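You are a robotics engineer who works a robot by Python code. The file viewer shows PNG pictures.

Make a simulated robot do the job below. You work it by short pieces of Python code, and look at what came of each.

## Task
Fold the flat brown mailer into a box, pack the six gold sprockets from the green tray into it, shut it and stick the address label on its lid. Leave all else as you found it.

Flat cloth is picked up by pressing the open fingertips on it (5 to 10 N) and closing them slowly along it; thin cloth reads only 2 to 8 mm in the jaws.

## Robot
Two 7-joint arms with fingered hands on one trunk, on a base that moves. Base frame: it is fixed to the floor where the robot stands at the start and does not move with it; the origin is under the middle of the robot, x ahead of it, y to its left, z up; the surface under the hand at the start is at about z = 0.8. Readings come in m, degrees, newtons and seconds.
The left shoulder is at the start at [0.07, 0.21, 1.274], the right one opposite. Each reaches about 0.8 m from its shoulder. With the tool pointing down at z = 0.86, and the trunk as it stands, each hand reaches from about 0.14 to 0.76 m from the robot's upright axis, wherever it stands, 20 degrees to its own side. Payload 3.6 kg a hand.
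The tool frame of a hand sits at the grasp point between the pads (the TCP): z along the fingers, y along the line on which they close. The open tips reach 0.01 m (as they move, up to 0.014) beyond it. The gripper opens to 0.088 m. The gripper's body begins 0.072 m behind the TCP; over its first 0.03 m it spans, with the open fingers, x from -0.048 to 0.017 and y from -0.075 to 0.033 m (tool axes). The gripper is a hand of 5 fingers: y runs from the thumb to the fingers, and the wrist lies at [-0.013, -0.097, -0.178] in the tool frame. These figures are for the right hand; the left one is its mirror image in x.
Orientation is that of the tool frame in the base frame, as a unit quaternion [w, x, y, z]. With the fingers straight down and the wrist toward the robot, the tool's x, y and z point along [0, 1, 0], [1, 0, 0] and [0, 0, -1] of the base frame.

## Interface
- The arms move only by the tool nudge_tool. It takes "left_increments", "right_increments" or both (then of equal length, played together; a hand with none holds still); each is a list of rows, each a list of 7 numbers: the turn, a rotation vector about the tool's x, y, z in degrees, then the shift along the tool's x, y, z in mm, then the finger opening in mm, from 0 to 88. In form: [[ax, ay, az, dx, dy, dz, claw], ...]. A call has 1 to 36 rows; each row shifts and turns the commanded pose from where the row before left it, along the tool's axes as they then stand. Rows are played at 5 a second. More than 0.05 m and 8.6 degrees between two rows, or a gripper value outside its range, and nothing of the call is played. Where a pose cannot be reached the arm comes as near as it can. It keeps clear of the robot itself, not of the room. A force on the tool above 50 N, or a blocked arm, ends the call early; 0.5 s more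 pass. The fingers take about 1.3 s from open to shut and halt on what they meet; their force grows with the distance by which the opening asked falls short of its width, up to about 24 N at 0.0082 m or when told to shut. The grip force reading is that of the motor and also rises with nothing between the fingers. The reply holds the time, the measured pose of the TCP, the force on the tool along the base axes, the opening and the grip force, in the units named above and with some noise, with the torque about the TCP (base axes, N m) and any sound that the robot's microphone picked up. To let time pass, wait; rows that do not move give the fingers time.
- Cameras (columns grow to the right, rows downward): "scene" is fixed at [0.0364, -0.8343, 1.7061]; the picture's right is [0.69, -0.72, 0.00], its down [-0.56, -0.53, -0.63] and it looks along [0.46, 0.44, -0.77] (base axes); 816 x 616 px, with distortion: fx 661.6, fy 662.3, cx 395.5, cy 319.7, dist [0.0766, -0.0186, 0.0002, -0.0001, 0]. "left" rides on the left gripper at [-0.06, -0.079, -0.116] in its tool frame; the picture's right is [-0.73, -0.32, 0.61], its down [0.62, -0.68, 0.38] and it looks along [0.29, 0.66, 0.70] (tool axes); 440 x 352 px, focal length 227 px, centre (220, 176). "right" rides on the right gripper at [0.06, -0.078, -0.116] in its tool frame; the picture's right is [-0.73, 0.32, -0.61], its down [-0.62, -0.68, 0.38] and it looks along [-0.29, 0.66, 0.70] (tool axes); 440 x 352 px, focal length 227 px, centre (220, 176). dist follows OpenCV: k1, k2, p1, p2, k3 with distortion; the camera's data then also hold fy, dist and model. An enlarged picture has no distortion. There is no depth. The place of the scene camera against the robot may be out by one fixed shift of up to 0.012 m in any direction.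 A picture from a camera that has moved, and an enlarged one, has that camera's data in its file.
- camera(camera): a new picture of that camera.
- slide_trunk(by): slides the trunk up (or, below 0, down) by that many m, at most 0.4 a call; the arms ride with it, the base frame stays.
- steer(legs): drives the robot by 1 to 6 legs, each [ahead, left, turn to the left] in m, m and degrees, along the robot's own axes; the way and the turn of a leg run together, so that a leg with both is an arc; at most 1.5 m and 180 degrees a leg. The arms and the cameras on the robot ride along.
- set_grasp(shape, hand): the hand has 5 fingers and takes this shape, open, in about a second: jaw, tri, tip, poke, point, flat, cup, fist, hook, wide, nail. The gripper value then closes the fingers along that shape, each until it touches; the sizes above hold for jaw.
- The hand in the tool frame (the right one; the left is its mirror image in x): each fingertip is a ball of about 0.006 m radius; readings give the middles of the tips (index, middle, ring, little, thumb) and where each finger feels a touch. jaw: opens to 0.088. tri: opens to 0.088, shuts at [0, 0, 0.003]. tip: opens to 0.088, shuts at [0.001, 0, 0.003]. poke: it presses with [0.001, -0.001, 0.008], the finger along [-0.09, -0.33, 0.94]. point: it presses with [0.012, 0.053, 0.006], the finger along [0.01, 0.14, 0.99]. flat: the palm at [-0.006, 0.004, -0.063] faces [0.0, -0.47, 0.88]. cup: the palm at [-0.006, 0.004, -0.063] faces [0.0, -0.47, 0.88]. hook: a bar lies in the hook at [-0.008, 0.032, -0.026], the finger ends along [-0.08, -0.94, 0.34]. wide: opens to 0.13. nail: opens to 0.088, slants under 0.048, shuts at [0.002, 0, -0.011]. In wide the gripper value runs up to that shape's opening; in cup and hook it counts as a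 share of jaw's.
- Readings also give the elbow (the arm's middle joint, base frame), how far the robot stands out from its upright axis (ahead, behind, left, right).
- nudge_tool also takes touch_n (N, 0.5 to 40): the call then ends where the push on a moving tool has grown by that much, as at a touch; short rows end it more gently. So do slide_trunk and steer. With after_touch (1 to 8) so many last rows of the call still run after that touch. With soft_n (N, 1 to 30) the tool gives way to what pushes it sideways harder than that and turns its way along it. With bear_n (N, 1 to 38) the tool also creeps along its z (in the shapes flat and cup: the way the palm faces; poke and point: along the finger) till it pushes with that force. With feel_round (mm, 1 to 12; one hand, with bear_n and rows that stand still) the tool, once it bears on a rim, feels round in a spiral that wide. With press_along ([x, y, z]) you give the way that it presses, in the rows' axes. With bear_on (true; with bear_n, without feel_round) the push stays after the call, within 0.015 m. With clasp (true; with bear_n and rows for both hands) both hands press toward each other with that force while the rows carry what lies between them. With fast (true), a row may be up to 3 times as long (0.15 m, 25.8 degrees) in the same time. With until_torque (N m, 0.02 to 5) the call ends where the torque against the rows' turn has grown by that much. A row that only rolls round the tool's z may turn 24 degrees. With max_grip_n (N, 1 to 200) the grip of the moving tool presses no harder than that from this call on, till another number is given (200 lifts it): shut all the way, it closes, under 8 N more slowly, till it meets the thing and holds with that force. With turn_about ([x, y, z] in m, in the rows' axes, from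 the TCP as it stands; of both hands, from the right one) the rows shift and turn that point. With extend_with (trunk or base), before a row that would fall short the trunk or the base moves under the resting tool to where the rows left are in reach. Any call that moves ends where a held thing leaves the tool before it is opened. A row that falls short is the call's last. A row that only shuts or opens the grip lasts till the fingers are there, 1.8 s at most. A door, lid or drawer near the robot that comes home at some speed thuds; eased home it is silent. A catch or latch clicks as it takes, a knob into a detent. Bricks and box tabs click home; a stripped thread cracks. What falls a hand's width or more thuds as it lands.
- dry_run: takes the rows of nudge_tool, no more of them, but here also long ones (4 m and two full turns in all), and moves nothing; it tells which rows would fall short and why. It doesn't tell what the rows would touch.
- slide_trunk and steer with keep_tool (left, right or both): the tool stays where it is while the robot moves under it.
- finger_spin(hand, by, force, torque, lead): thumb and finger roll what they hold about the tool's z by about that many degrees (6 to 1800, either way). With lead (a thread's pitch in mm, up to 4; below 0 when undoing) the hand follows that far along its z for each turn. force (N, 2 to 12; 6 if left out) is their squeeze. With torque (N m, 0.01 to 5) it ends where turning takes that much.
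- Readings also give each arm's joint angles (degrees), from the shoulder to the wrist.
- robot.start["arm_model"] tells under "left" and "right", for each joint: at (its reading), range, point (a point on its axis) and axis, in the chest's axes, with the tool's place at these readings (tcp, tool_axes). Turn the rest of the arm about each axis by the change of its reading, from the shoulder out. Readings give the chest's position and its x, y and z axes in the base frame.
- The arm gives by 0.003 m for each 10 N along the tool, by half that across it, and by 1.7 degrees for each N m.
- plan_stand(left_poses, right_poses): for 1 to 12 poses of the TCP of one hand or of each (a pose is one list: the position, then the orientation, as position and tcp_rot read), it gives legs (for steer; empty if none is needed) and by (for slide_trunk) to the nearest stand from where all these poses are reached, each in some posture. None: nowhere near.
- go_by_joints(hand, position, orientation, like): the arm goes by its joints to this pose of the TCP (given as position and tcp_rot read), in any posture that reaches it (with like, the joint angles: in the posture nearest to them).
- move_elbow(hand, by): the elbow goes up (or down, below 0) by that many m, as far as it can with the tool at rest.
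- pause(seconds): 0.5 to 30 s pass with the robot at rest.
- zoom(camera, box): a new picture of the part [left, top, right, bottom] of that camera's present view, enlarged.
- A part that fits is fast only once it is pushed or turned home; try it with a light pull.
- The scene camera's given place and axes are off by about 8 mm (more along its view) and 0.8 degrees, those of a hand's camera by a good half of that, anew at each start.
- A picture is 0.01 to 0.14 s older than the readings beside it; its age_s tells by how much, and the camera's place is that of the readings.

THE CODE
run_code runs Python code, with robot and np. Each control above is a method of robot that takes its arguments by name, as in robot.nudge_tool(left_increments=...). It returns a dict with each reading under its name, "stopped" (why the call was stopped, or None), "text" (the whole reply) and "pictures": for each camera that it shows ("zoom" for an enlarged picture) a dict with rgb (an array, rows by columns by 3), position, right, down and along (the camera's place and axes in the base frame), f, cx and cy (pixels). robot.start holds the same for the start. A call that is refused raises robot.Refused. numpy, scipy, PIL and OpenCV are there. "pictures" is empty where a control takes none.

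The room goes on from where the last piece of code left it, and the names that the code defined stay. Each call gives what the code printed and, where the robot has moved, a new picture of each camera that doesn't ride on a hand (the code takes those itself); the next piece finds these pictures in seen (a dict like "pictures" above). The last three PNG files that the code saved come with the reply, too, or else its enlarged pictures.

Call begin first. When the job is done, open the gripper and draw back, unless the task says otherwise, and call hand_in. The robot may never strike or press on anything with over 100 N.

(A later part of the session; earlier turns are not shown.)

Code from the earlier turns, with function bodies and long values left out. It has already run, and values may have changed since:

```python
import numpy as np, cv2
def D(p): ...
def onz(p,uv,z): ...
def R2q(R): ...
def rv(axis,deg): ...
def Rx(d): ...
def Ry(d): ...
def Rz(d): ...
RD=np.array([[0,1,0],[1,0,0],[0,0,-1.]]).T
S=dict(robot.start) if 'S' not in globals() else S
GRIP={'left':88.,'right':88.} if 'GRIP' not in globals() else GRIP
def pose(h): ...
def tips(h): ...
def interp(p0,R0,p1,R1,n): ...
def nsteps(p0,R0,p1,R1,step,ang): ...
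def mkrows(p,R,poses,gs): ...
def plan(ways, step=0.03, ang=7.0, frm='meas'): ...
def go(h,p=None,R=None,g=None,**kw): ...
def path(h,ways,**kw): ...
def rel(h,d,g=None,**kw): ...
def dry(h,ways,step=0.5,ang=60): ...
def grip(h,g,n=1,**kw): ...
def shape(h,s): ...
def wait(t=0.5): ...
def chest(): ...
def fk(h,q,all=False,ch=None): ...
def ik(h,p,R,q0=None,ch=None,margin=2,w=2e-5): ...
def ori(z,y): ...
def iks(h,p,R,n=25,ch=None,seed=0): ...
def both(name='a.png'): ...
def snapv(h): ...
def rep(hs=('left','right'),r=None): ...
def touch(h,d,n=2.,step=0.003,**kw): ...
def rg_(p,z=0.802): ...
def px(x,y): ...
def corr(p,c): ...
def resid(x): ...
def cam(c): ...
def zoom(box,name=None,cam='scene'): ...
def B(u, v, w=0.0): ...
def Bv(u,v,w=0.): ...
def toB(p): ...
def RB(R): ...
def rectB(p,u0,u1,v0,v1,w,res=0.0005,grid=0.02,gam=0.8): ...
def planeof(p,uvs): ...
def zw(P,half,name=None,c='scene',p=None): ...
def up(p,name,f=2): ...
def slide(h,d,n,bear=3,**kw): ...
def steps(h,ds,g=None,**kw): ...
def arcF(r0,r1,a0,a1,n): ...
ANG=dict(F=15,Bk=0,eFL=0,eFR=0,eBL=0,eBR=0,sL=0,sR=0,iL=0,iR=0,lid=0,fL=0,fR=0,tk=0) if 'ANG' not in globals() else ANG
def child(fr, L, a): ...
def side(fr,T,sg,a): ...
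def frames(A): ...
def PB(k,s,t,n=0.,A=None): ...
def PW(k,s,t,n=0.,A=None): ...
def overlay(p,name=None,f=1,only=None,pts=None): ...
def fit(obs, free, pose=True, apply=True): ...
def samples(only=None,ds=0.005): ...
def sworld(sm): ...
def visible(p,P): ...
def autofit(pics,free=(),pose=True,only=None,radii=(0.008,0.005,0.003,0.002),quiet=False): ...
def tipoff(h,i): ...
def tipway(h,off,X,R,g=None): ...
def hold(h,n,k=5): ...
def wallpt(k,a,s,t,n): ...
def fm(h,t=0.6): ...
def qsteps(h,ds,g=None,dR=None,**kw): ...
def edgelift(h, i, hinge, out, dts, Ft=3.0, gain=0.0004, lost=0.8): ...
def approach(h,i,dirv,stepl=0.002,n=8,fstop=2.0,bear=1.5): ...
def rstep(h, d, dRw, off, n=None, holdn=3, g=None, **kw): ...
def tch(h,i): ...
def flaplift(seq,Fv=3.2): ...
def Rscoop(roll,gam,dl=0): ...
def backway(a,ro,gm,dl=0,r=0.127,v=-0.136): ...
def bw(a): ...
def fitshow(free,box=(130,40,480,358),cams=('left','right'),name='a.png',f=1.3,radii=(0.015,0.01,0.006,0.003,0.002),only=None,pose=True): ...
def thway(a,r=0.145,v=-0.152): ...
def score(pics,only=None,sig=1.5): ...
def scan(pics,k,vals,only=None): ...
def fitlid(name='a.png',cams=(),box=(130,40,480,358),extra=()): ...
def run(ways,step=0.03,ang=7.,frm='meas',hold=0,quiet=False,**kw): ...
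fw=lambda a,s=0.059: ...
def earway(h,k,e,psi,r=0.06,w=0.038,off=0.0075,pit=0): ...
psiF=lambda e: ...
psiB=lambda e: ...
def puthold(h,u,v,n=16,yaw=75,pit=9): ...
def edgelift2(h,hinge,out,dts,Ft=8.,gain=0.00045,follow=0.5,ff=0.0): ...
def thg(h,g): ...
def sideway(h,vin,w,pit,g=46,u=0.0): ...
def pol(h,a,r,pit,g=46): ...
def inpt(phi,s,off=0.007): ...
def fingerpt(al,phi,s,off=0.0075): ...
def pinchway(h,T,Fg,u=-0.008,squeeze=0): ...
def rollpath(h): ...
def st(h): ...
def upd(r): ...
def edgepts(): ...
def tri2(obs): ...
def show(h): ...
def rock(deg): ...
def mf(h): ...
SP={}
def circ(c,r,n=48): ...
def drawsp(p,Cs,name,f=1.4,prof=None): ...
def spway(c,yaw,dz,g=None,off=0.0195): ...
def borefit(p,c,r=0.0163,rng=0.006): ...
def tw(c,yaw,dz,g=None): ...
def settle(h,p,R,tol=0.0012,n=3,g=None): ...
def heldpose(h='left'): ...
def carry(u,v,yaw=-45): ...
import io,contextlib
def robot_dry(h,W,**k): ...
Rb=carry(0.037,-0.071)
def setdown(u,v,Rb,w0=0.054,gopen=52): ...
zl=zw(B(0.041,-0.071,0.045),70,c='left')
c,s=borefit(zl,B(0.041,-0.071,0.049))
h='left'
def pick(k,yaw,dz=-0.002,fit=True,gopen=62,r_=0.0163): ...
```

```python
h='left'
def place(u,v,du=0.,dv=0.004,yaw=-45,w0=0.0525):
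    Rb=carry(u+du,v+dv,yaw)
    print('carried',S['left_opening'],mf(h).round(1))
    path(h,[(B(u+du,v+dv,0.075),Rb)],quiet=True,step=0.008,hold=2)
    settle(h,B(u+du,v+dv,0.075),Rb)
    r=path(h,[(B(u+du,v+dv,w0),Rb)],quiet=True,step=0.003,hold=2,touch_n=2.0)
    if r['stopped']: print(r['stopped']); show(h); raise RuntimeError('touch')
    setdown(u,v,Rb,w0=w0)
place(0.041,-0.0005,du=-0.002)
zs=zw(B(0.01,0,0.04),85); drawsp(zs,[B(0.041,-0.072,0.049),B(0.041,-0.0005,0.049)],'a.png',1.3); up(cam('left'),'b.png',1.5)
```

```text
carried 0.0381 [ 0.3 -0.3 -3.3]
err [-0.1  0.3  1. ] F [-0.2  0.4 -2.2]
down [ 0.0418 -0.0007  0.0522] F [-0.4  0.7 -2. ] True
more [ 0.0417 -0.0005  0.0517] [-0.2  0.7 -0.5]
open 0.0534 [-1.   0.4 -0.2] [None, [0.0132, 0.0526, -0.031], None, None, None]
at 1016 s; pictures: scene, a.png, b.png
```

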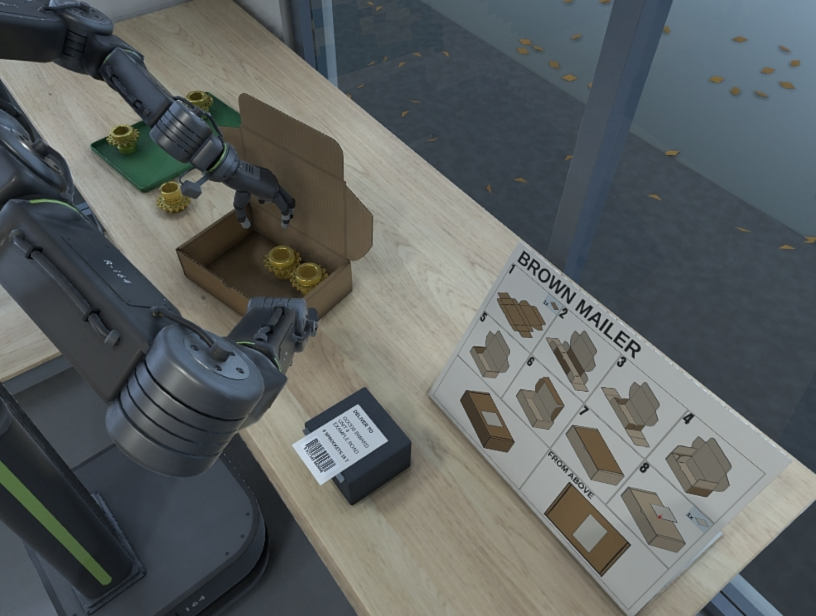

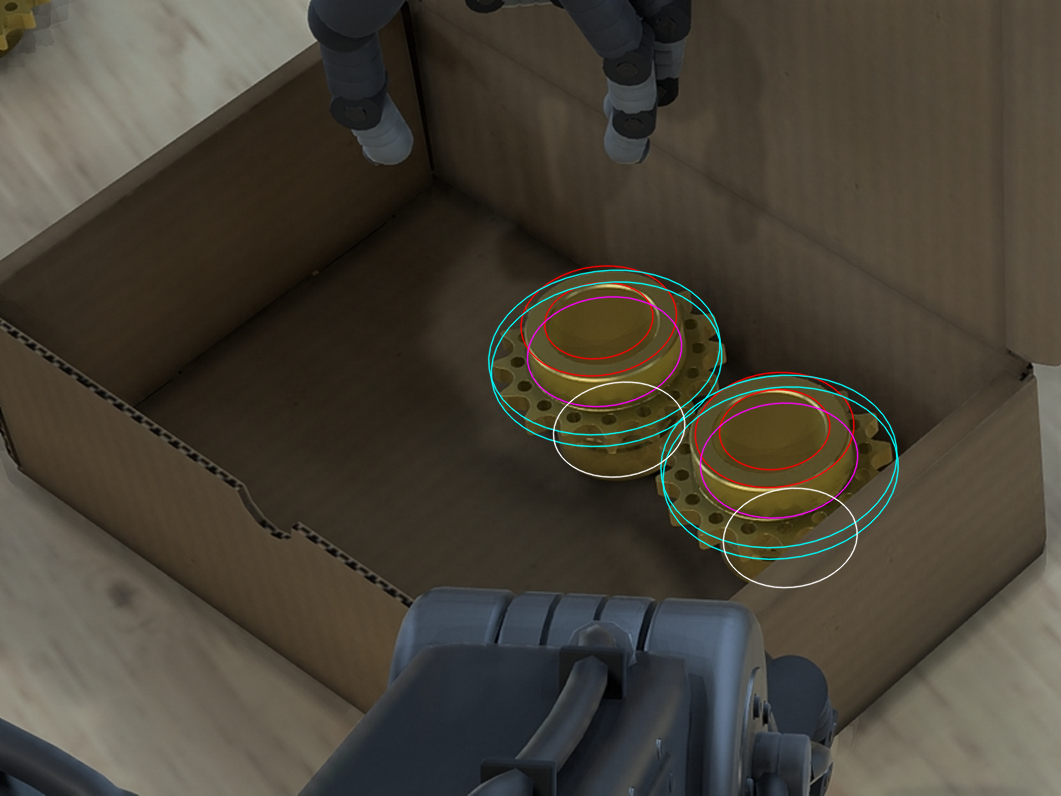

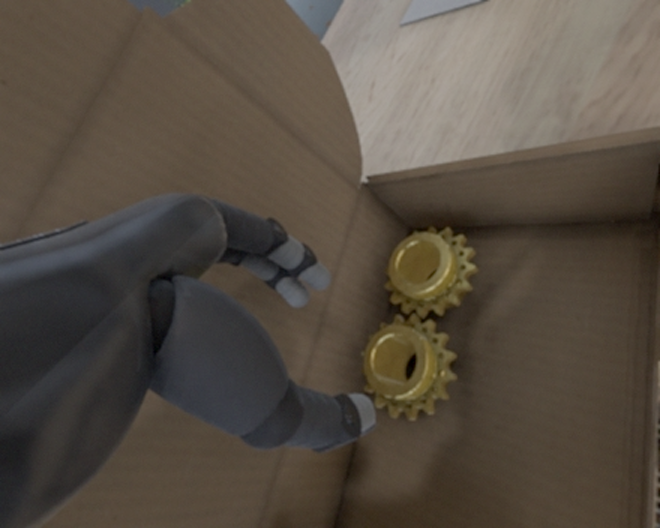

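```python
h='left'
def pick(k,yaw,dz=-0.0012,fit=True,gopen=60,r_=0.0163,gmax=0.0435):
    c0=SP[k]
    Wv=[(B(-0.005,0.17,0.145),RB(Rz(-35)@RD),gopen),(B(0.0,0.30,0.14),RB(Rz(-25)@RD),gopen),tw(c0,yaw,0.08,gopen),tw(c0,yaw,0.035,gopen)]
    r=robot_dry(h,Wv+[tw(c0,yaw,0)])
    if 'every row' not in r['text']: print(r['text']); raise RuntimeError('reach')
    path(h,Wv,quiet=True,hold=3)
    zl=zw(c0+[0,0,-0.01],75,c='left'); c,s=borefit(zl,c0,r=r_); print(k,c0.round(4),c.round(4),round(s,1)); drawsp(zl,[c],'a.png',1.5)
    if not fit: c=c0
    if np.linalg.norm(c-c0)>0.004: raise RuntimeError('fit differs')
    grasp(c,yaw,dz,gopen,gmax)
def grasp(c,yaw,dz=-0.0012,gopen=60,gmax=0.0435):
    path(h,[tw(c,yaw,0.012,gopen)],quiet=True,hold=2)
    r=path(h,[tw(c,yaw,dz+0.0005,gopen)],quiet=True,step=0.004,touch_n=2.0,hold=2)
    if r['stopped']: print(r['stopped']); rep(h); raise RuntimeError('touch')
    print('err',(settle(h,*tw(c,yaw,dz)[:2],tol=0.001)*1000).round(1),mf(h).round(1))
    upd(robot.nudge_tool(left_increments=[[0,0,0,0,0,0,gopen-10]]*2+[[0,0,0,0,0,0,25]]*4,max_grip_n=6)); GRIP[h]=25
    for i in range(4):
        print('closed',pose(h)[0][2].round(4),S['left_opening'],S['left_gripper_force'],S['left_touch'] if 'left_touch' in S['text'] else None)
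        if S['left_opening']<gmax: break
        upd(robot.nudge_tool(left_increments=[[0,0,0,0,0,-0.7,25]]+[[0,0,0,0,0,0,25]]*4))
    else: raise RuntimeError('did not close')
    upd(robot.nudge_tool(left_increments=[[0,0,0,0,0,0,25]]*3,max_grip_n=11))
    p,R=pose(h); z0=p[2]; path(h,[(p+[0,0,0.010],R)],quiet=True,step=0.004,hold=4)
    print('grasp z',round(z0,4),'lifted',S['left_opening'],mf(h).round(1),S['left_touch'] if 'left_touch' in S['text'] else None)
    if mf(h)[2]>-1.8 or S['left_opening']<0.028: raise RuntimeError('not held')
pick('F',0)
up(zw(pose(h)[0],75,c='left'),'b.png',1.5)
```

```text
F [0.7389 0.4233 0.851 ] [0.7379 0.4223 0.851 ] 18.5
err [1.1 0.6 0.7] [ 0.5  0.1 -0.2]
closed 0.8505 0.0395 6.1 [[-0.0056, 0.0232, 0.0047], [0.0059, 0.0227, 0.0033], None, None, [-0.001, -0.0216, 0.0026]]
grasp z 0.8505 lifted 0.0378 [ 0.  -0.4 -2.6] [[-0.0078, 0.0237, 0.0026], [0.0064, 0.0224, 0.0036], None, None, [-0.0007, -0.0225, 0.0035]]
at 1031 s; pictures: scene, a.png, b.png
```

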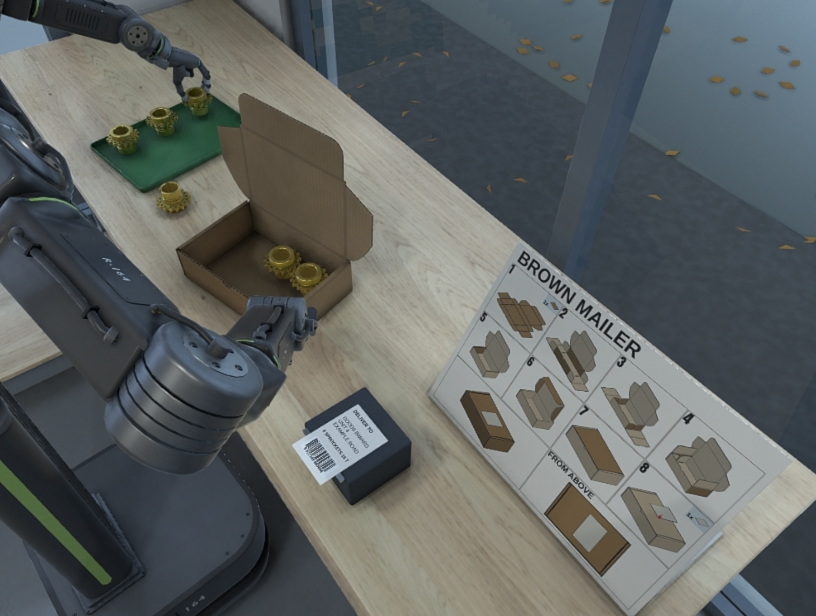

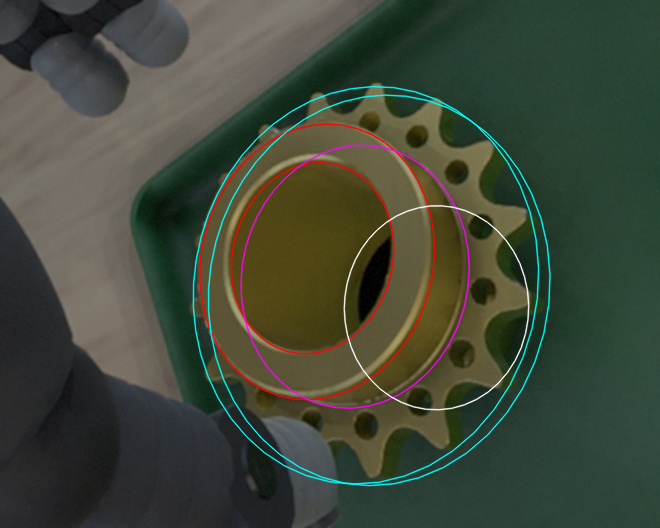

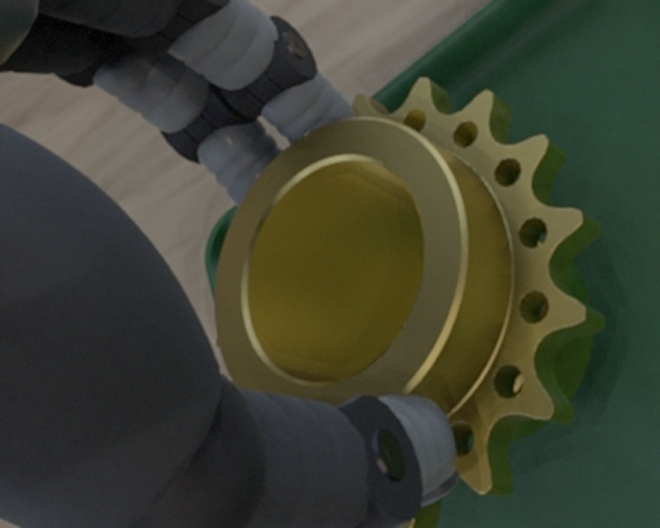

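```python
h='left'
def place(u,v,du=0.,dv=0.004,yaw=-45,w0=0.0535,gopen=49):
    Rb=carry(u+du,v+dv,yaw)
    print('carried',S['left_opening'],mf(h).round(1))
    path(h,[(B(u+du,v+dv,0.075),Rb)],quiet=True,step=0.008,hold=2)
    settle(h,B(u+du,v+dv,0.075),Rb)
    r=path(h,[(B(u+du,v+dv,w0),Rb)],quiet=True,step=0.003,hold=2,touch_n=2.0)
    if r['stopped']: print(r['stopped']); show(h); raise RuntimeError('touch')
    setdown(u,v,Rb,w0=w0,gopen=gopen)
place(0.041,0.0705,du=-0.002)
P=fitshow([],box=(150,80,400,340),cams=('left','right'),only=['base','F','Bk','lid','tk','fL','fR','sR','sL'],radii=(0.004,0.003,0.002),name=None)
pick('E',0)
zs=zw(B(0.01,0,0.04),85); drawsp(zs,[B(0.041,v,0.049) for v in (-0.072,-0.0005,0.0705)],'c.png',1.3); up(zw(pose(h)[0],75,c='left'),'b.png',1.5)
```

```text
carried 0.0378 [ 0.4 -0.3 -2.8]
err [-0.2  0.9 -0.1] F [-0.   0.  -3.1]
down [0.0411 0.0705 0.0507] F [-0.2  0.  -2.4] True
more [0.041  0.071  0.0502] [ 0.8  0.1 -0.3]
open 0.0491 [0.2 0.2 0.2] None
fit n 744 med 0.93 moved [ 1.1 -0.9] 0.12 c [ 0.4985 -0.1029  0.8   ] yaw 4.64 {}
E [0.643  0.4271 0.851 ] [0.6418 0.4273 0.851 ] 22.0
err [-1.  -0.6 -0.5] [-0.  -0.1 -0.1]
closed 0.8496 0.0405 6.0 [[-0.0067, 0.0226, 0.0034], [0.0055, 0.0211, 0.0033], None, None, [-0.0003, -0.0229, 0.0021]]
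grasp z 0.8495 lifted 0.0392 [-0.3  0.1 -3. ] [[-0.0064, 0.0222, 0.0027], [0.0063, 0.0211, 0.0037], None, None, [-0.0002, -0.0235, 0.0015]]
at 1072 s; pictures: scene, a.png, c.png, b.png
```

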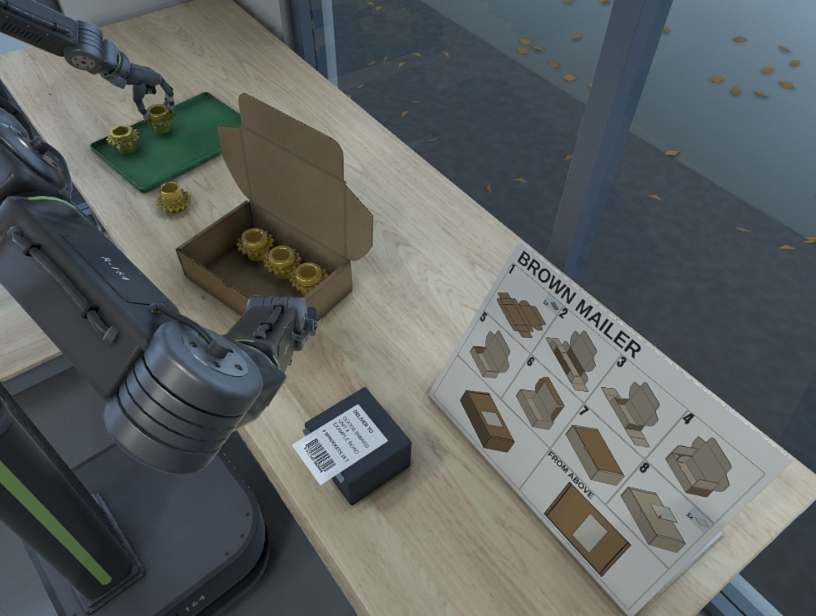

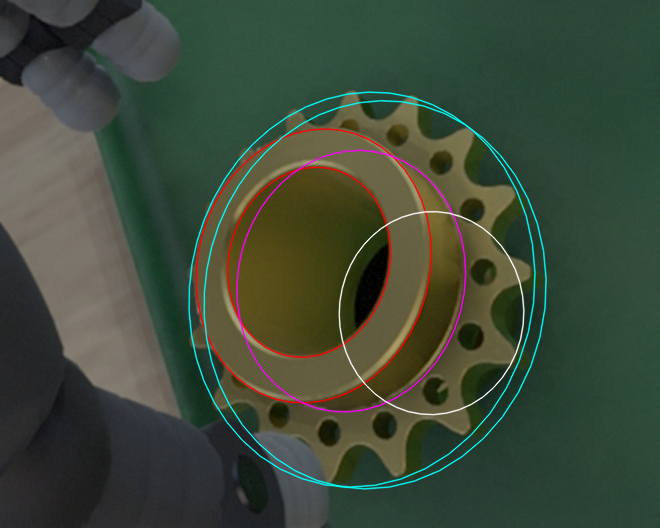

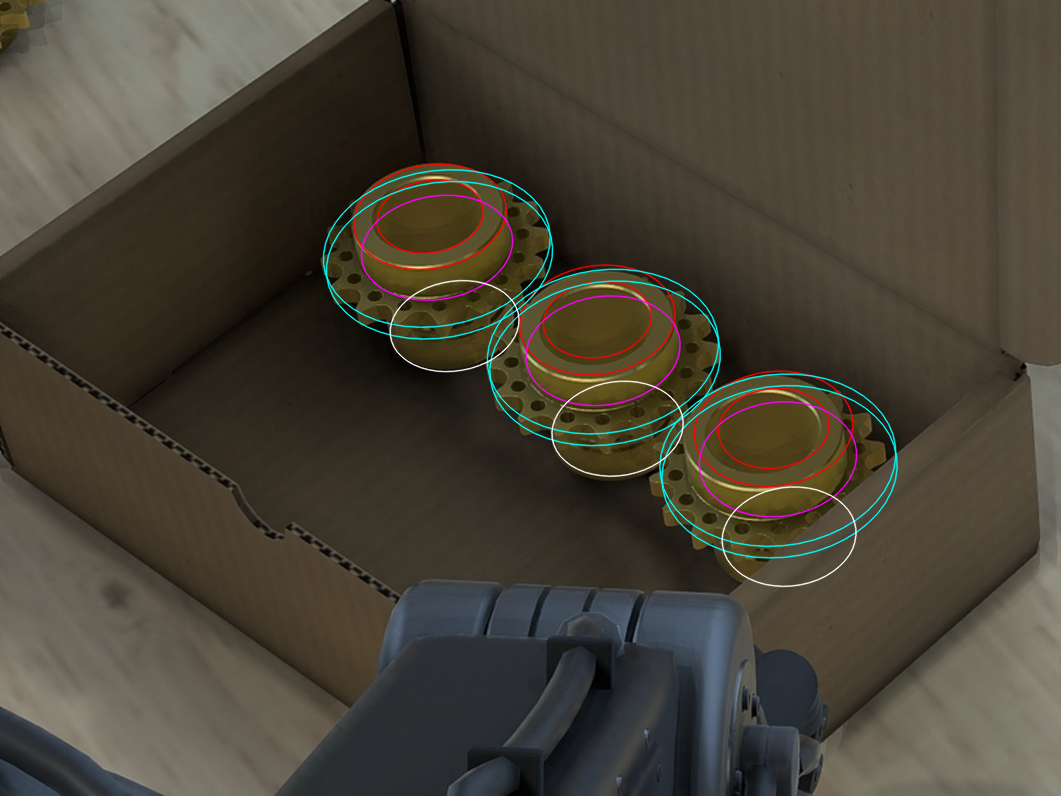

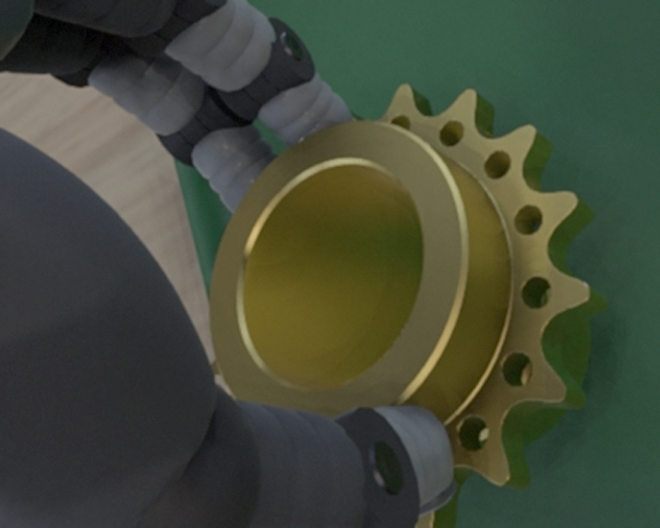

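```python
h='left'
place(-0.0315,-0.0715,du=-0.0035,dv=0.0,w0=0.052)
zs=zw(B(0.01,0,0.04),85); drawsp(zs,[B(0.041,v,0.049) for v in (-0.072,-0.0005,0.0705)]+[B(-0.0315,-0.0715,0.049)],'c.png',1.3)
pick('D',0)
up(zw(pose(h)[0],75,c='left'),'b.png',1.5)
```

```text
carried 0.0386 [ 0.1 -0.8 -3.3]
err [-0.2  0.1  0.4] F [ 0.2 -0.  -2.4]
down [-0.031  -0.0706  0.0507] F [ 0.2  0.2 -2.1] True
more [-0.0315 -0.071   0.0504] [0.8 0.3 0.2]
open 0.0492 [-0.1  0.4  0.1] None
D [0.5465 0.4295 0.851 ] [0.5455 0.4302 0.851 ] 29.8
err [0.3 0.2 0.2] [-0.   0.2 -0.1]
closed 0.85 0.0398 5.9 [[-0.0074, 0.0234, 0.0042], [0.006, 0.023, 0.0028], None, None, [-0.0009, -0.0221, 0.0022]]
grasp z 0.85 lifted 0.0378 [ 0.1 -0.2 -2.5] [[-0.0066, 0.0226, 0.0038], [0.0061, 0.0219, 0.0035], None, None, [-0.0007, -0.0222, 0.0025]]
at 1108 s; pictures: scene, c.png, a.png, b.png
```

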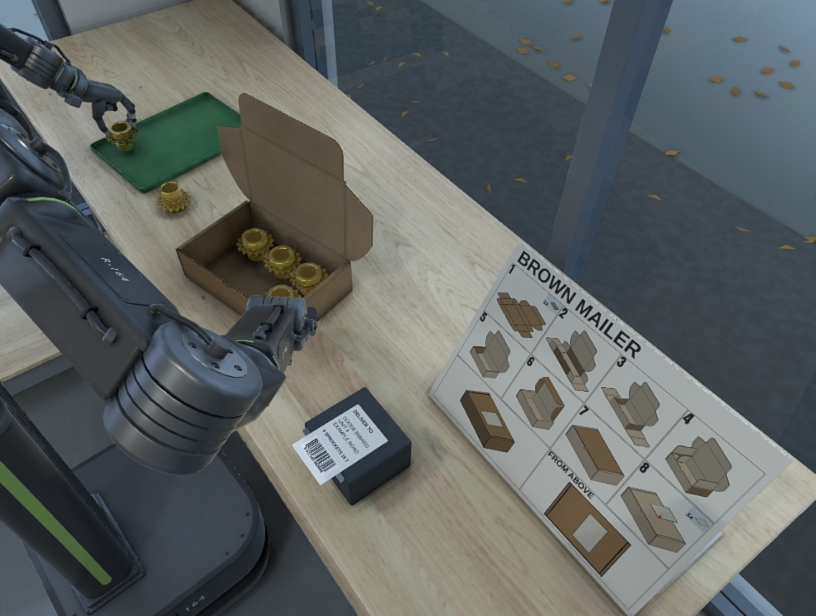

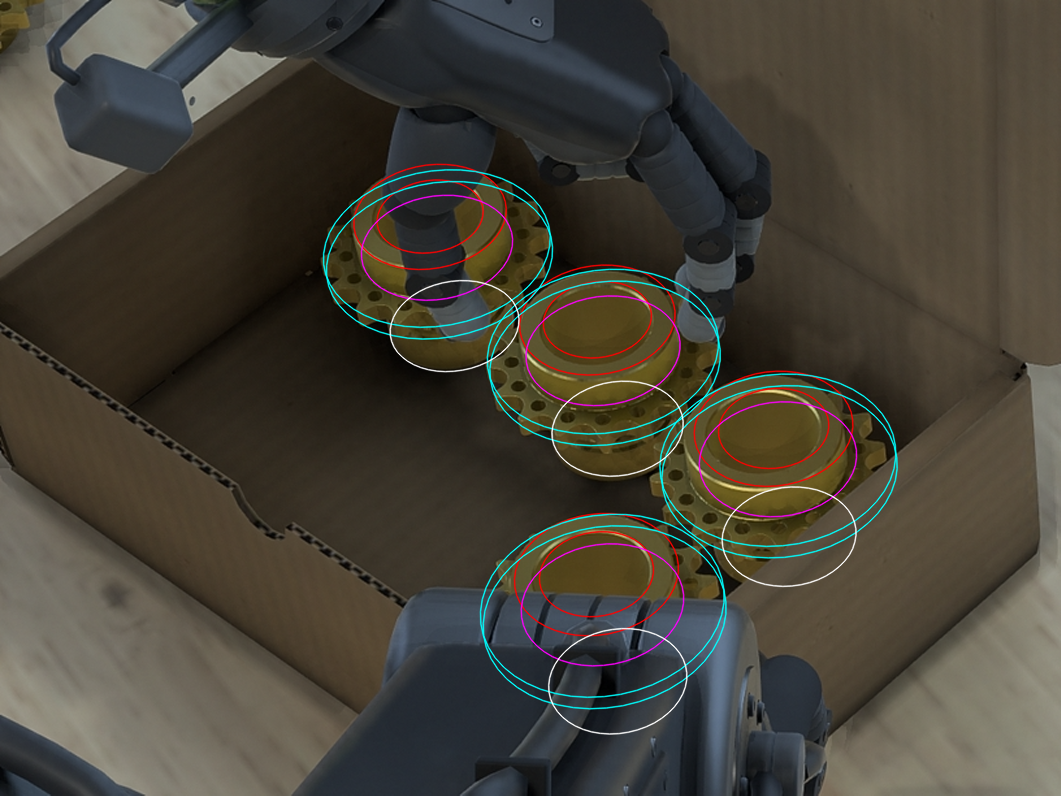

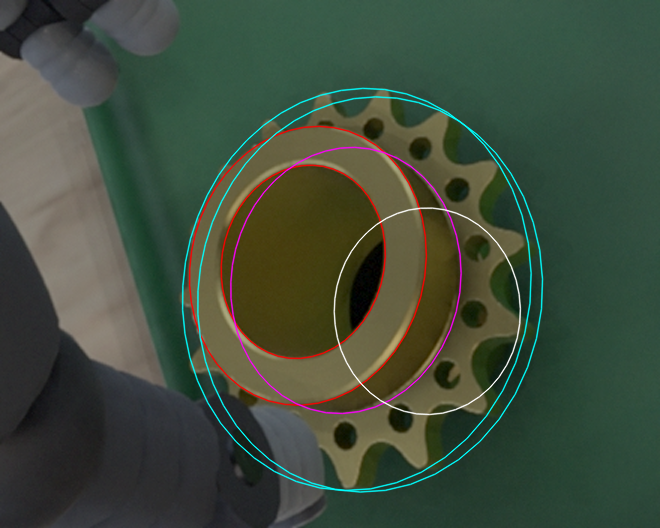

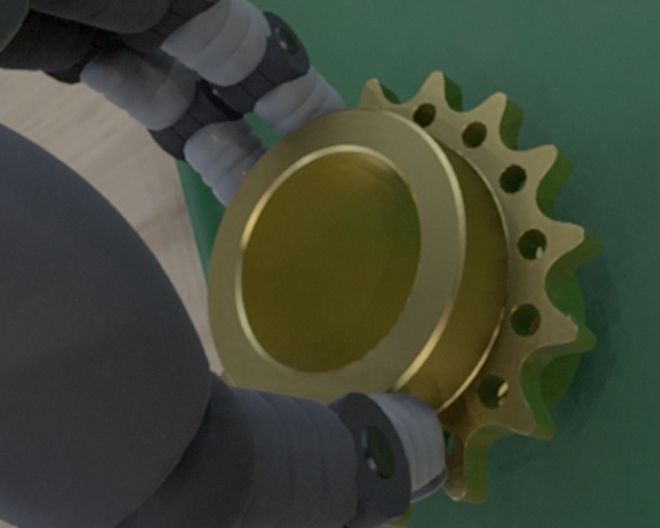

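```python
h='left'
place(-0.031,0.0,du=-0.0035,dv=0.004,w0=0.0525)
zs=zw(B(0.01,0,0.04),85); drawsp(zs,[B(0.041,v,0.049) for v in (-0.072,-0.0005,0.0705)]+[B(-0.0315,-0.0715,0.049),B(-0.031,0,0.049)],'c.png',1.3)
path(h,[(B(-0.005,0.17,0.145),RB(Rz(-35)@RD),56),(np.array([0.50,0.225,0.915]),Rz(-15)@RD,56)],quiet=True,hold=3); rep(h)
z3=zoom((140,170,210,223)); 
cA=onz(z3,(349,203),0.847) if True else None
print(cA)
PROFD=[(0.019,0,(255,0,0)),(0.016,0,(255,0,0)),(0.019,-0.029,(255,0,255)),(0.0345,-0.029,(0,255,255)),(0.0345,-0.034,(0,255,255)),(0.023,-0.047,(255,255,255))]
cA=np.array(cA).reshape(-1)[:3]
zl=zw(cA+[0,0,-0.015],75,c='left'); drawsp(zl,[cA],'a.png',2,PROFD); drawsp(z3,[cA],'b.png',1,PROFD)
```

```text
carried 0.0377 [ 0.4 -0.9 -3.5]
err [0.3 0.2 0.2] F [ 0.1 -0.2 -2.8]
down [-0.0301 -0.0005  0.0501] F [-0.  -0.1 -2.4] True
more [-0.0299 -0.0006  0.0496] [0.3 0.6 0.2]
open 0.0493 [0.4 0.2 1. ] [None, [0.0101, 0.0307, 0.01], None, None, None]
L p [0.5005 0.2221 0.9115] F [0.3, -0.7, -0.7] op 0.0547 gf 0.1 J [  56   80 -103  132    8  -46   81]
   stop: None | left_mean force: [-0.12, 0.11, -0.12] ; right_mean force: [0.02, 0.01, 0.16]
[[0.5102 0.2047 0.847 ]]
at 1136 s; pictures: scene, c.png, a.png, b.png
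```

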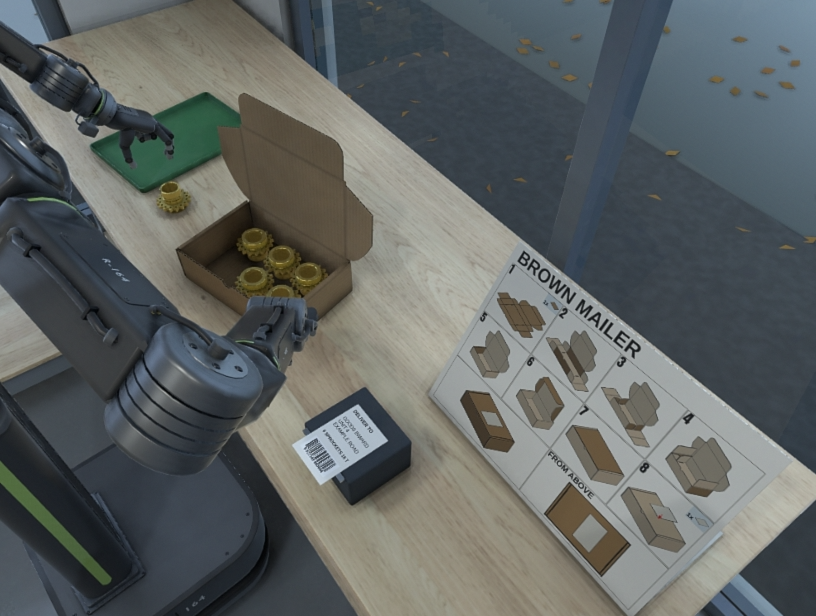

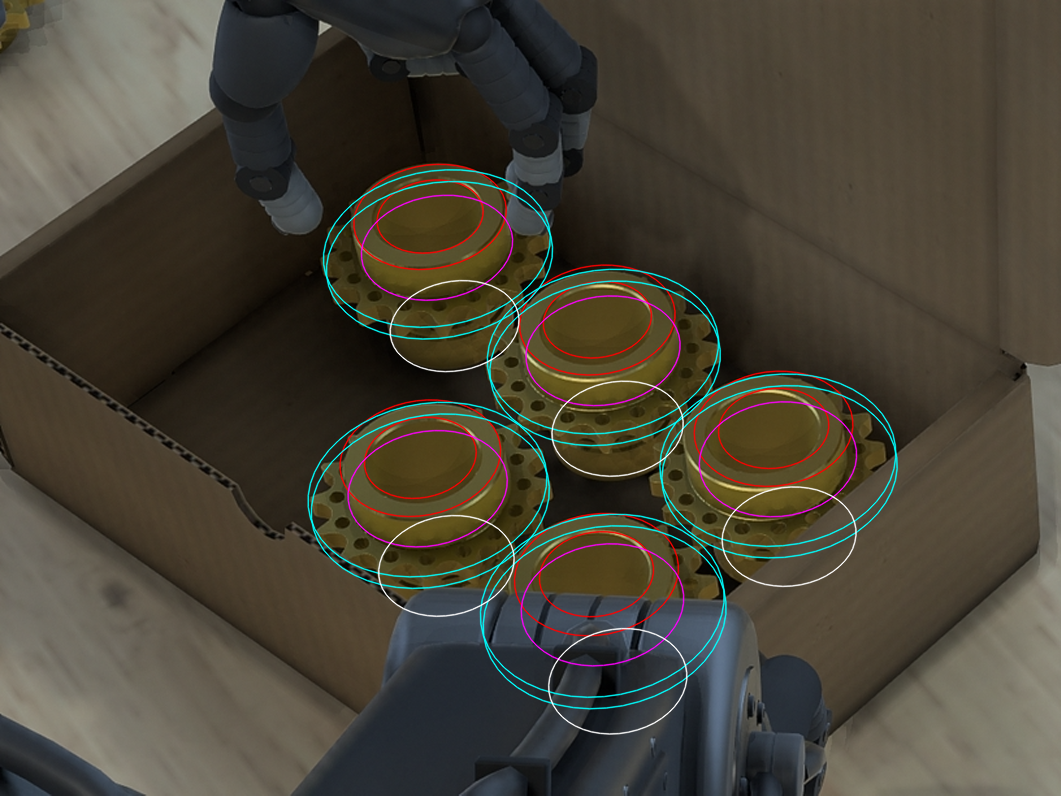

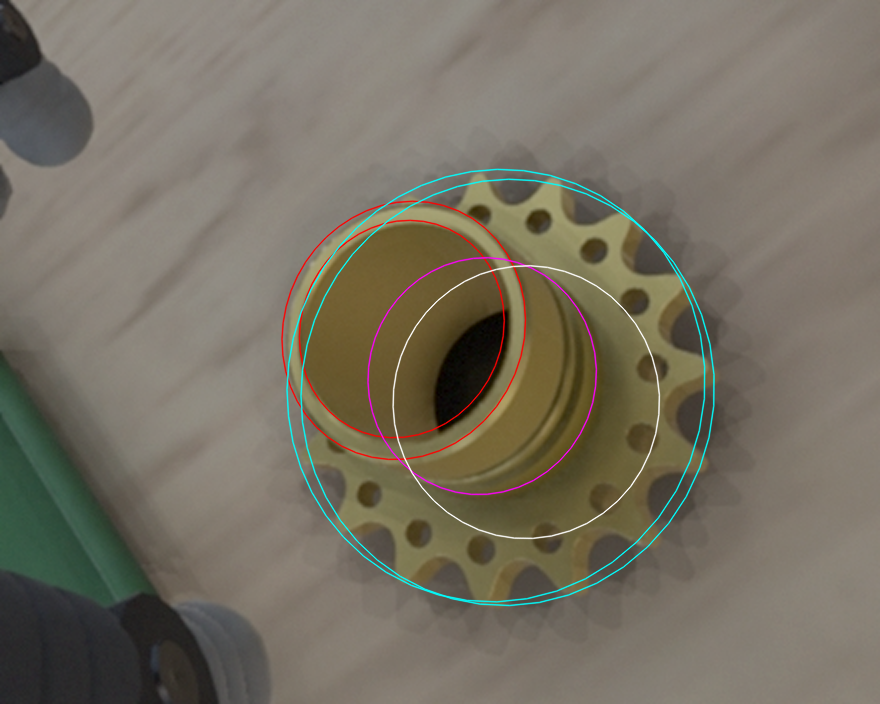

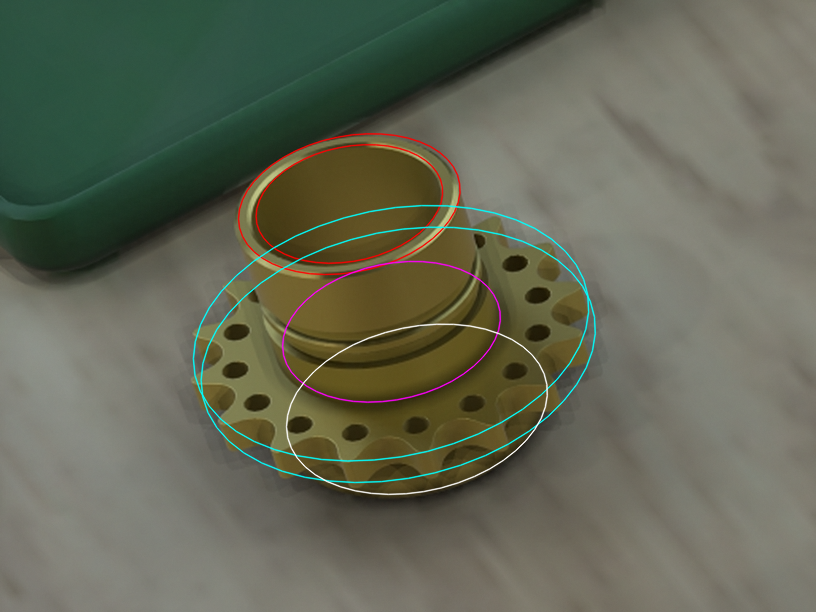

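```python
h='left'
path(h,[tw(cA,-15,0.035,54)],quiet=True,hold=2)
grasp(cA,-15,dz=-0.004,gopen=54,gmax=0.038)
up(zw(pose(h)[0],75,c='left'),'b.png',1.5)
```

```text
err [0.3 0.2 0.1] [ 0.4 -0.1 -0.2]
closed 0.8431 0.032 5.7 [[-0.0067, 0.0188, 0.0035], [0.0053, 0.0173, 0.0024], None, None, [-0.0001, -0.0193, 0.0033]]
grasp z 0.8444 lifted 0.0315 [ 0.1 -0.  -2.5] [[-0.0057, 0.0179, 0.0025], [0.0066, 0.0171, 0.0035], None, None, [-0.0001, -0.0189, 0.0018]]
at 1145 s; pictures: scene, b.png
```

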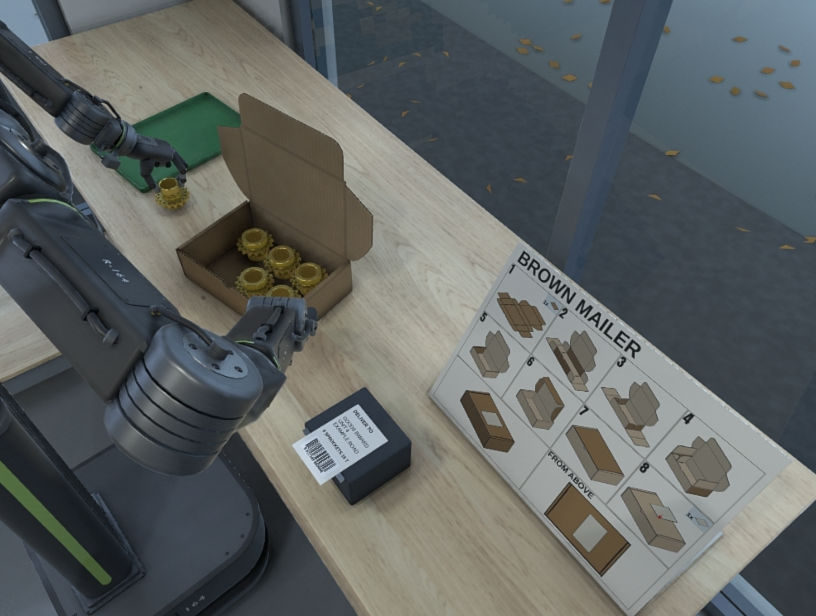

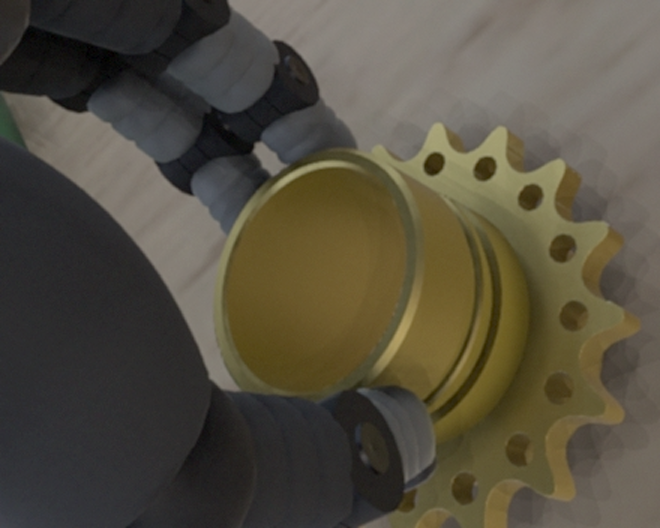

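```python
h='left'
p,R=pose(h); Rb=RB(Rz(-45)@RD); u0,v0=-0.0345,0.0745
path(h,[(np.array([p[0],p[1],0.94]),R),(B(-0.02,0.17,0.14),RB(Rz(-35)@RD)),(B(u0,v0,0.14),Rb),(B(u0,v0,0.085),Rb)],quiet=True,step=0.018,ang=5,hold=2)
print(settle(h,B(u0,v0,0.085),Rb), mf(h).round(1))
r=path(h,[(B(u0,v0,0.050),Rb)],quiet=True,step=0.003,hold=2,touch_n=2.0)
if r['stopped']: print(r['stopped']); show(h); raise RuntimeError('touch')
setdown(-0.028,0.068,Rb,w0=0.049,gopen=43)
P=fitshow(['lid','fL','fR'],box=(150,80,400,340),cams=('left','right'),only=['base','F','Bk','lid','tk','fL','fR','sR','sL'],radii=(0.004,0.003,0.002),name=None)
zs=zw(B(0.01,0,0.04),85); up(zs,'a.png',1.3); up(P[1],'b.png')
```

```text
[-0.0005 -0.0009 -0.0005] [ 0.2 -0.5 -2.8]
err [ 0.1  0.4 -0.1] F [-0.   0.1 -3.1]
down [-0.0281  0.068   0.0475] F [ 0.  -0.2 -3.1] True
more [-0.0294  0.0685  0.047 ] [-0.   1.  -0.2]
open 0.0429 [-0.   0.   0.4] None
fit n 827 med 0.74 moved [-0.6 -0.2] -0.23 c [ 0.4979 -0.1031  0.8   ] yaw 4.41 {'lid': -3.0, 'fL': -2.3, 'fR': 6.2}
at 1166 s; pictures: scene, a.png, b.png
```

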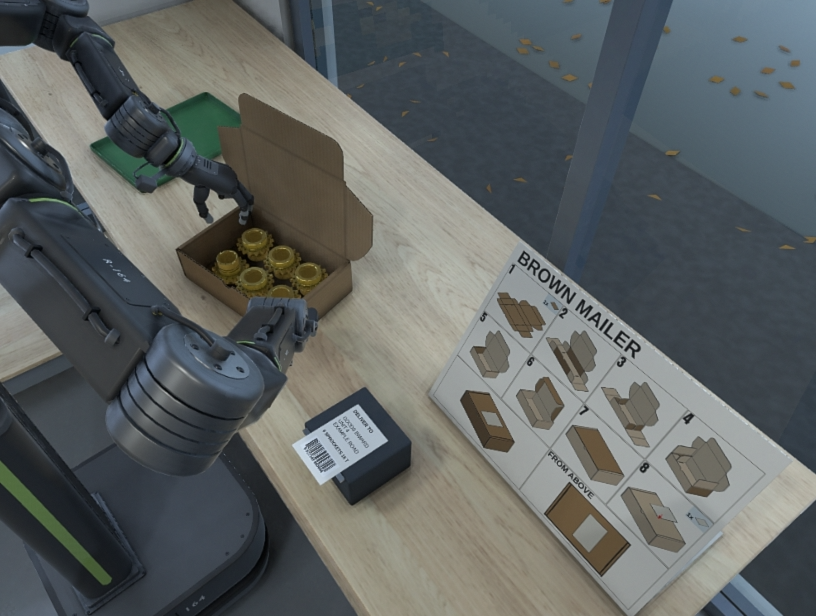

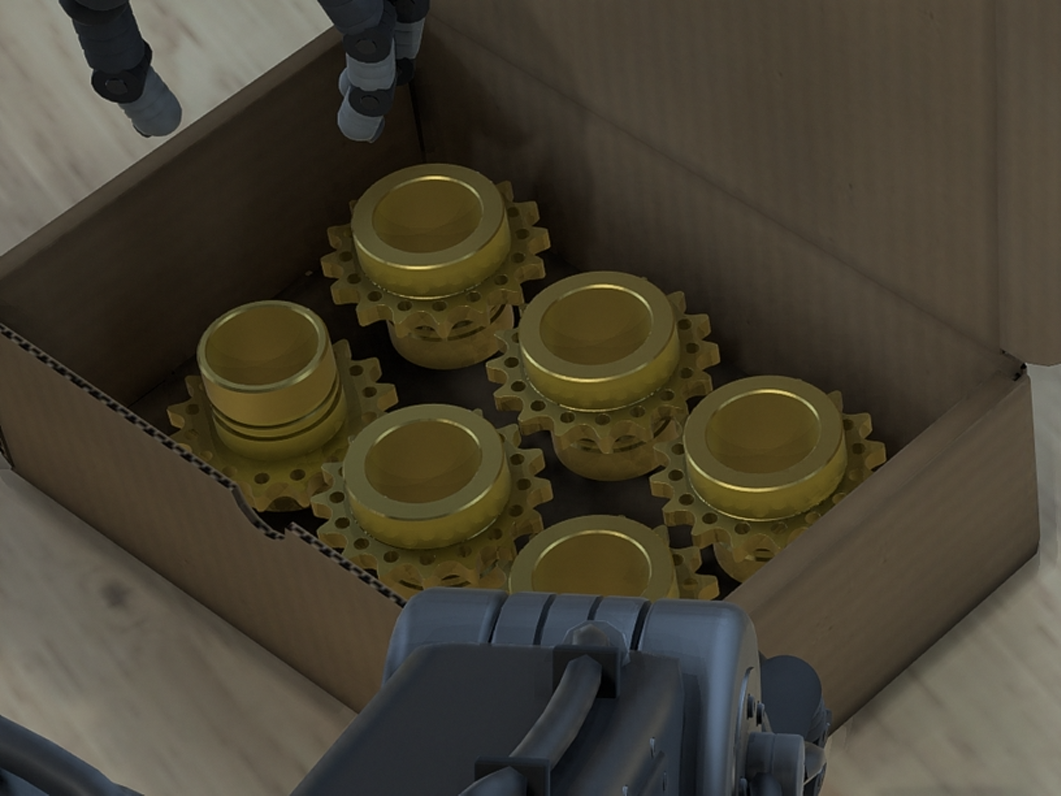

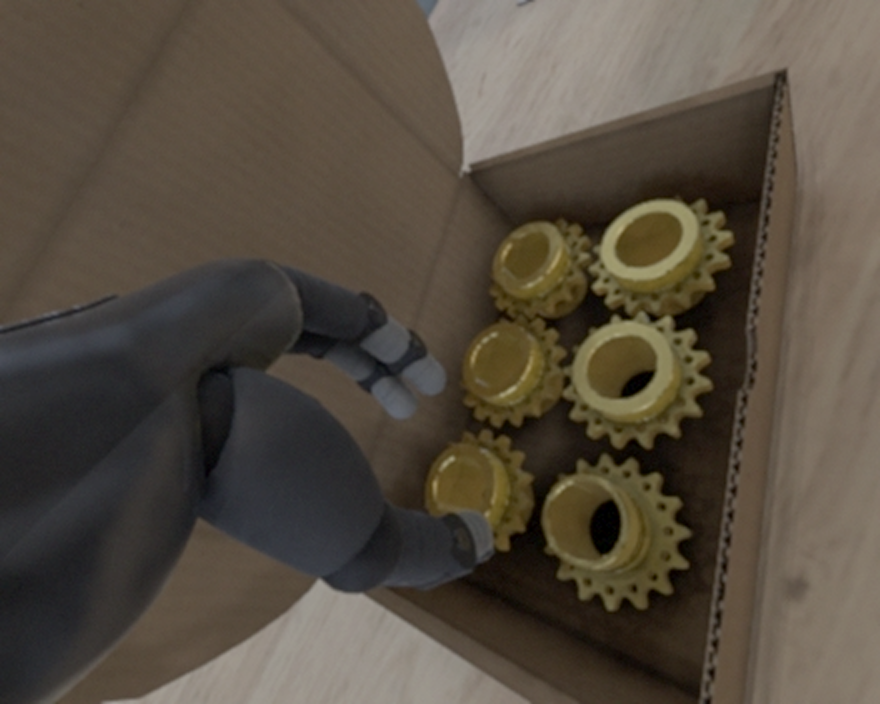

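```python
print(PB('lid',0,0),PB('lid',0.165,0),PB('fL',0,0.09),PB('fL',0.065,0.09),PB('tk',0.067,0))
H0=np.array(PB('lid',0,0))
def lidfr(lam=None):
    # lam: lean forward from vertical (deg)
    if lam is None: lam=ANG['Bk']+ANG['lid']-90
    a=np.radians(lam); return np.array([-np.sin(a),0,np.cos(a)]),np.array([-np.cos(a),0,-np.sin(a)])
def lidpt(s,v,n,lam=None):
    es,en=lidfr(lam); return H0+s*es+n*en+np.array([0,v,0])
def flappt(sg,th_,r=0.048,s=0.09,off=0.0075,lam=None):
    t=np.radians(th_); return lidpt(s,sg*(0.1205+r*np.cos(t)+off*np.sin(t)),r*np.sin(t)-off*np.cos(t),lam)
def ptoff(h): return np.array([0.012*(1 if h=='right' else -1),0.054,-0.002])
def ptway(h,X,yaw,pit,roll=0):
    sg=1 if h=='left' else -1
    return tipway(h,ptoff(h),B(*X),RB(Rz(-sg*yaw)@Ry(-pit)@Rx(roll*sg)@RD))
hl,hr='left','right'
Wl=[ptway(hl,(0.03,0.22,0.17),70,35),ptway(hl,flappt(1,0,r=0.10,off=0.025),90,45),ptway(hl,flappt(1,0,off=0.02),90,45)]
Wl2=[ptway(hl,flappt(1,t),y,45) for t,y in [(0,90),(45,90),(90,80),(130,62)]]
print(robot_dry(hl,Wl+Wl2)['text'][:300])
Wr=[ptway(hr,(-0.03,-0.12,0.19),30,25),ptway(hr,lidpt(0.11,-0.04,0.04),20,40),ptway(hr,lidpt(0.11,-0.04,0.008),20,40)]
print(robot_dry(hr,Wr)['text'][:300])
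```

```text
[0.0876 0.     0.0745] [0.102  0.     0.2388] [0.0954 0.1205 0.1641] [0.098  0.1854 0.1639] [0.1077 0.     0.3056]
every row is in reach
left fingertips at the last pose, as now bent (base frame): [[0.539, 0.01, 0.945], [0.552, 0.018, 0.945], [0.532, 0.076, 0.956], [0.537, 0.085, 0.959], [0.525, 0.049, 0.906]]
every row is in reach
right fingertips at the last pose, as now bent (base frame): [[0.572, -0.151, 0.959], [0.579, -0.164, 0.96], [0.582, -0.177, 0.962], [0.583, -0.19, 0.971], [0.546, -0.168, 0.934]]
at 1166 s; pictures: scene
```

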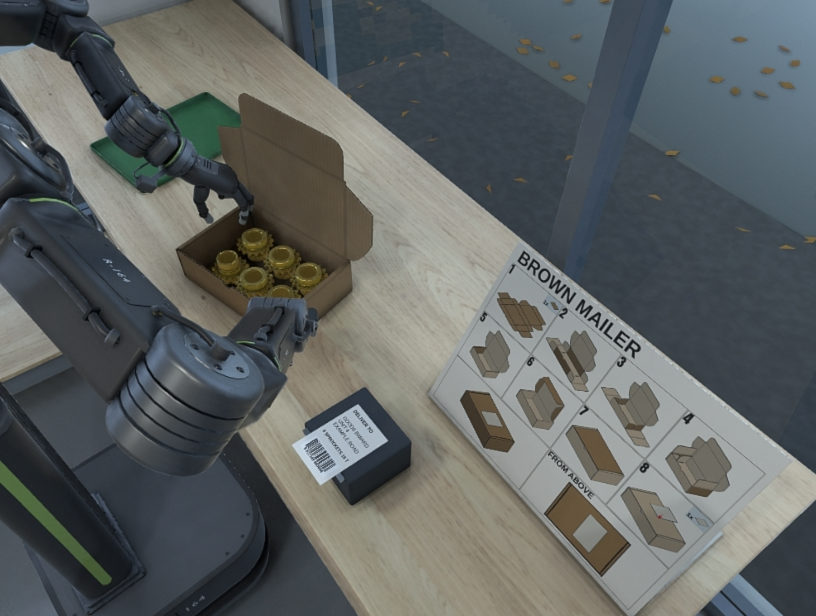

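```python
hl,hr='left','right'
upd(robot.nudge_tool(left_increments=[[0,0,0,0,0,0,float(GRIP[hl])]],max_grip_n=200))
p,R=pose(hl); path(hl,[(B(-0.03,0.19,0.16),RB(Rz(-60)@Ry(-15)@RD))],quiet=True)
shape(hl,'point'); shape(hr,'point'); print(GRIP, S['left_fingertips'], S['right_fingertips'])
path(hl,Wl,quiet=True,hold=2); show(hl); print(S['left_joint angles'])
p,R=pose(hr)
path(hr,[(p+[0.0,0.02,0.05],Rz(40)@Ry(-10)@RD)]+Wr,quiet=True,hold=2); show(hr); print(S['right_joint angles'])
both('a.png'); zw(B(0.08,0.08,0.16),90,'b.png')
```

```text
{'left': 88.0, 'right': 88.0} [[-0.0101, 0.0513, 0.0005], [0.0077, -0.0055, -0.0485], [0.0202, -0.0081, -0.0521], [0.0302, -0.0086, -0.0559], [-0.0154, 0.0258, -0.0224]] [[0.0117, 0.0558, -0.0011], [-0.009, -0.0055, -0.0457], [-0.0213, -0.0079, -0.0477], [-0.0317, -0.0095, -0.0518], [0.016, 0.0277, -0.023]]
l tcp [0.1285 0.2063 0.1232] F [ 0.2 -0.4 -0.2] op 0.0806 gf 0.2 
   tips [[0.1187, 0.1698, 0.1592], [0.1364, 0.2446, 0.1535], [0.149, 0.2489, 0.1541], [0.115, 0.2045, 0.1584]] 
   touch None []
[28.0, 46.2, -49.7, 70.1, -30.7, 62.0, 69.3]
r tcp [ 0.0541 -0.0637  0.148 ] F [ 0.8 -0.2 -0.2] op 0.0806 gf 0.0 
   tips [[0.0874, -0.039, 0.1815], [0.0237, -0.0831, 0.1812], [0.0236, -0.097, 0.184], [0.0537, -0.0478, 0.1823]] 
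   touch None []
[59.2, 55.1, -112.1, 117.1, -54.2, -45.8, 119.6]
at 1177 s; pictures: scene, a.png, b.png
```

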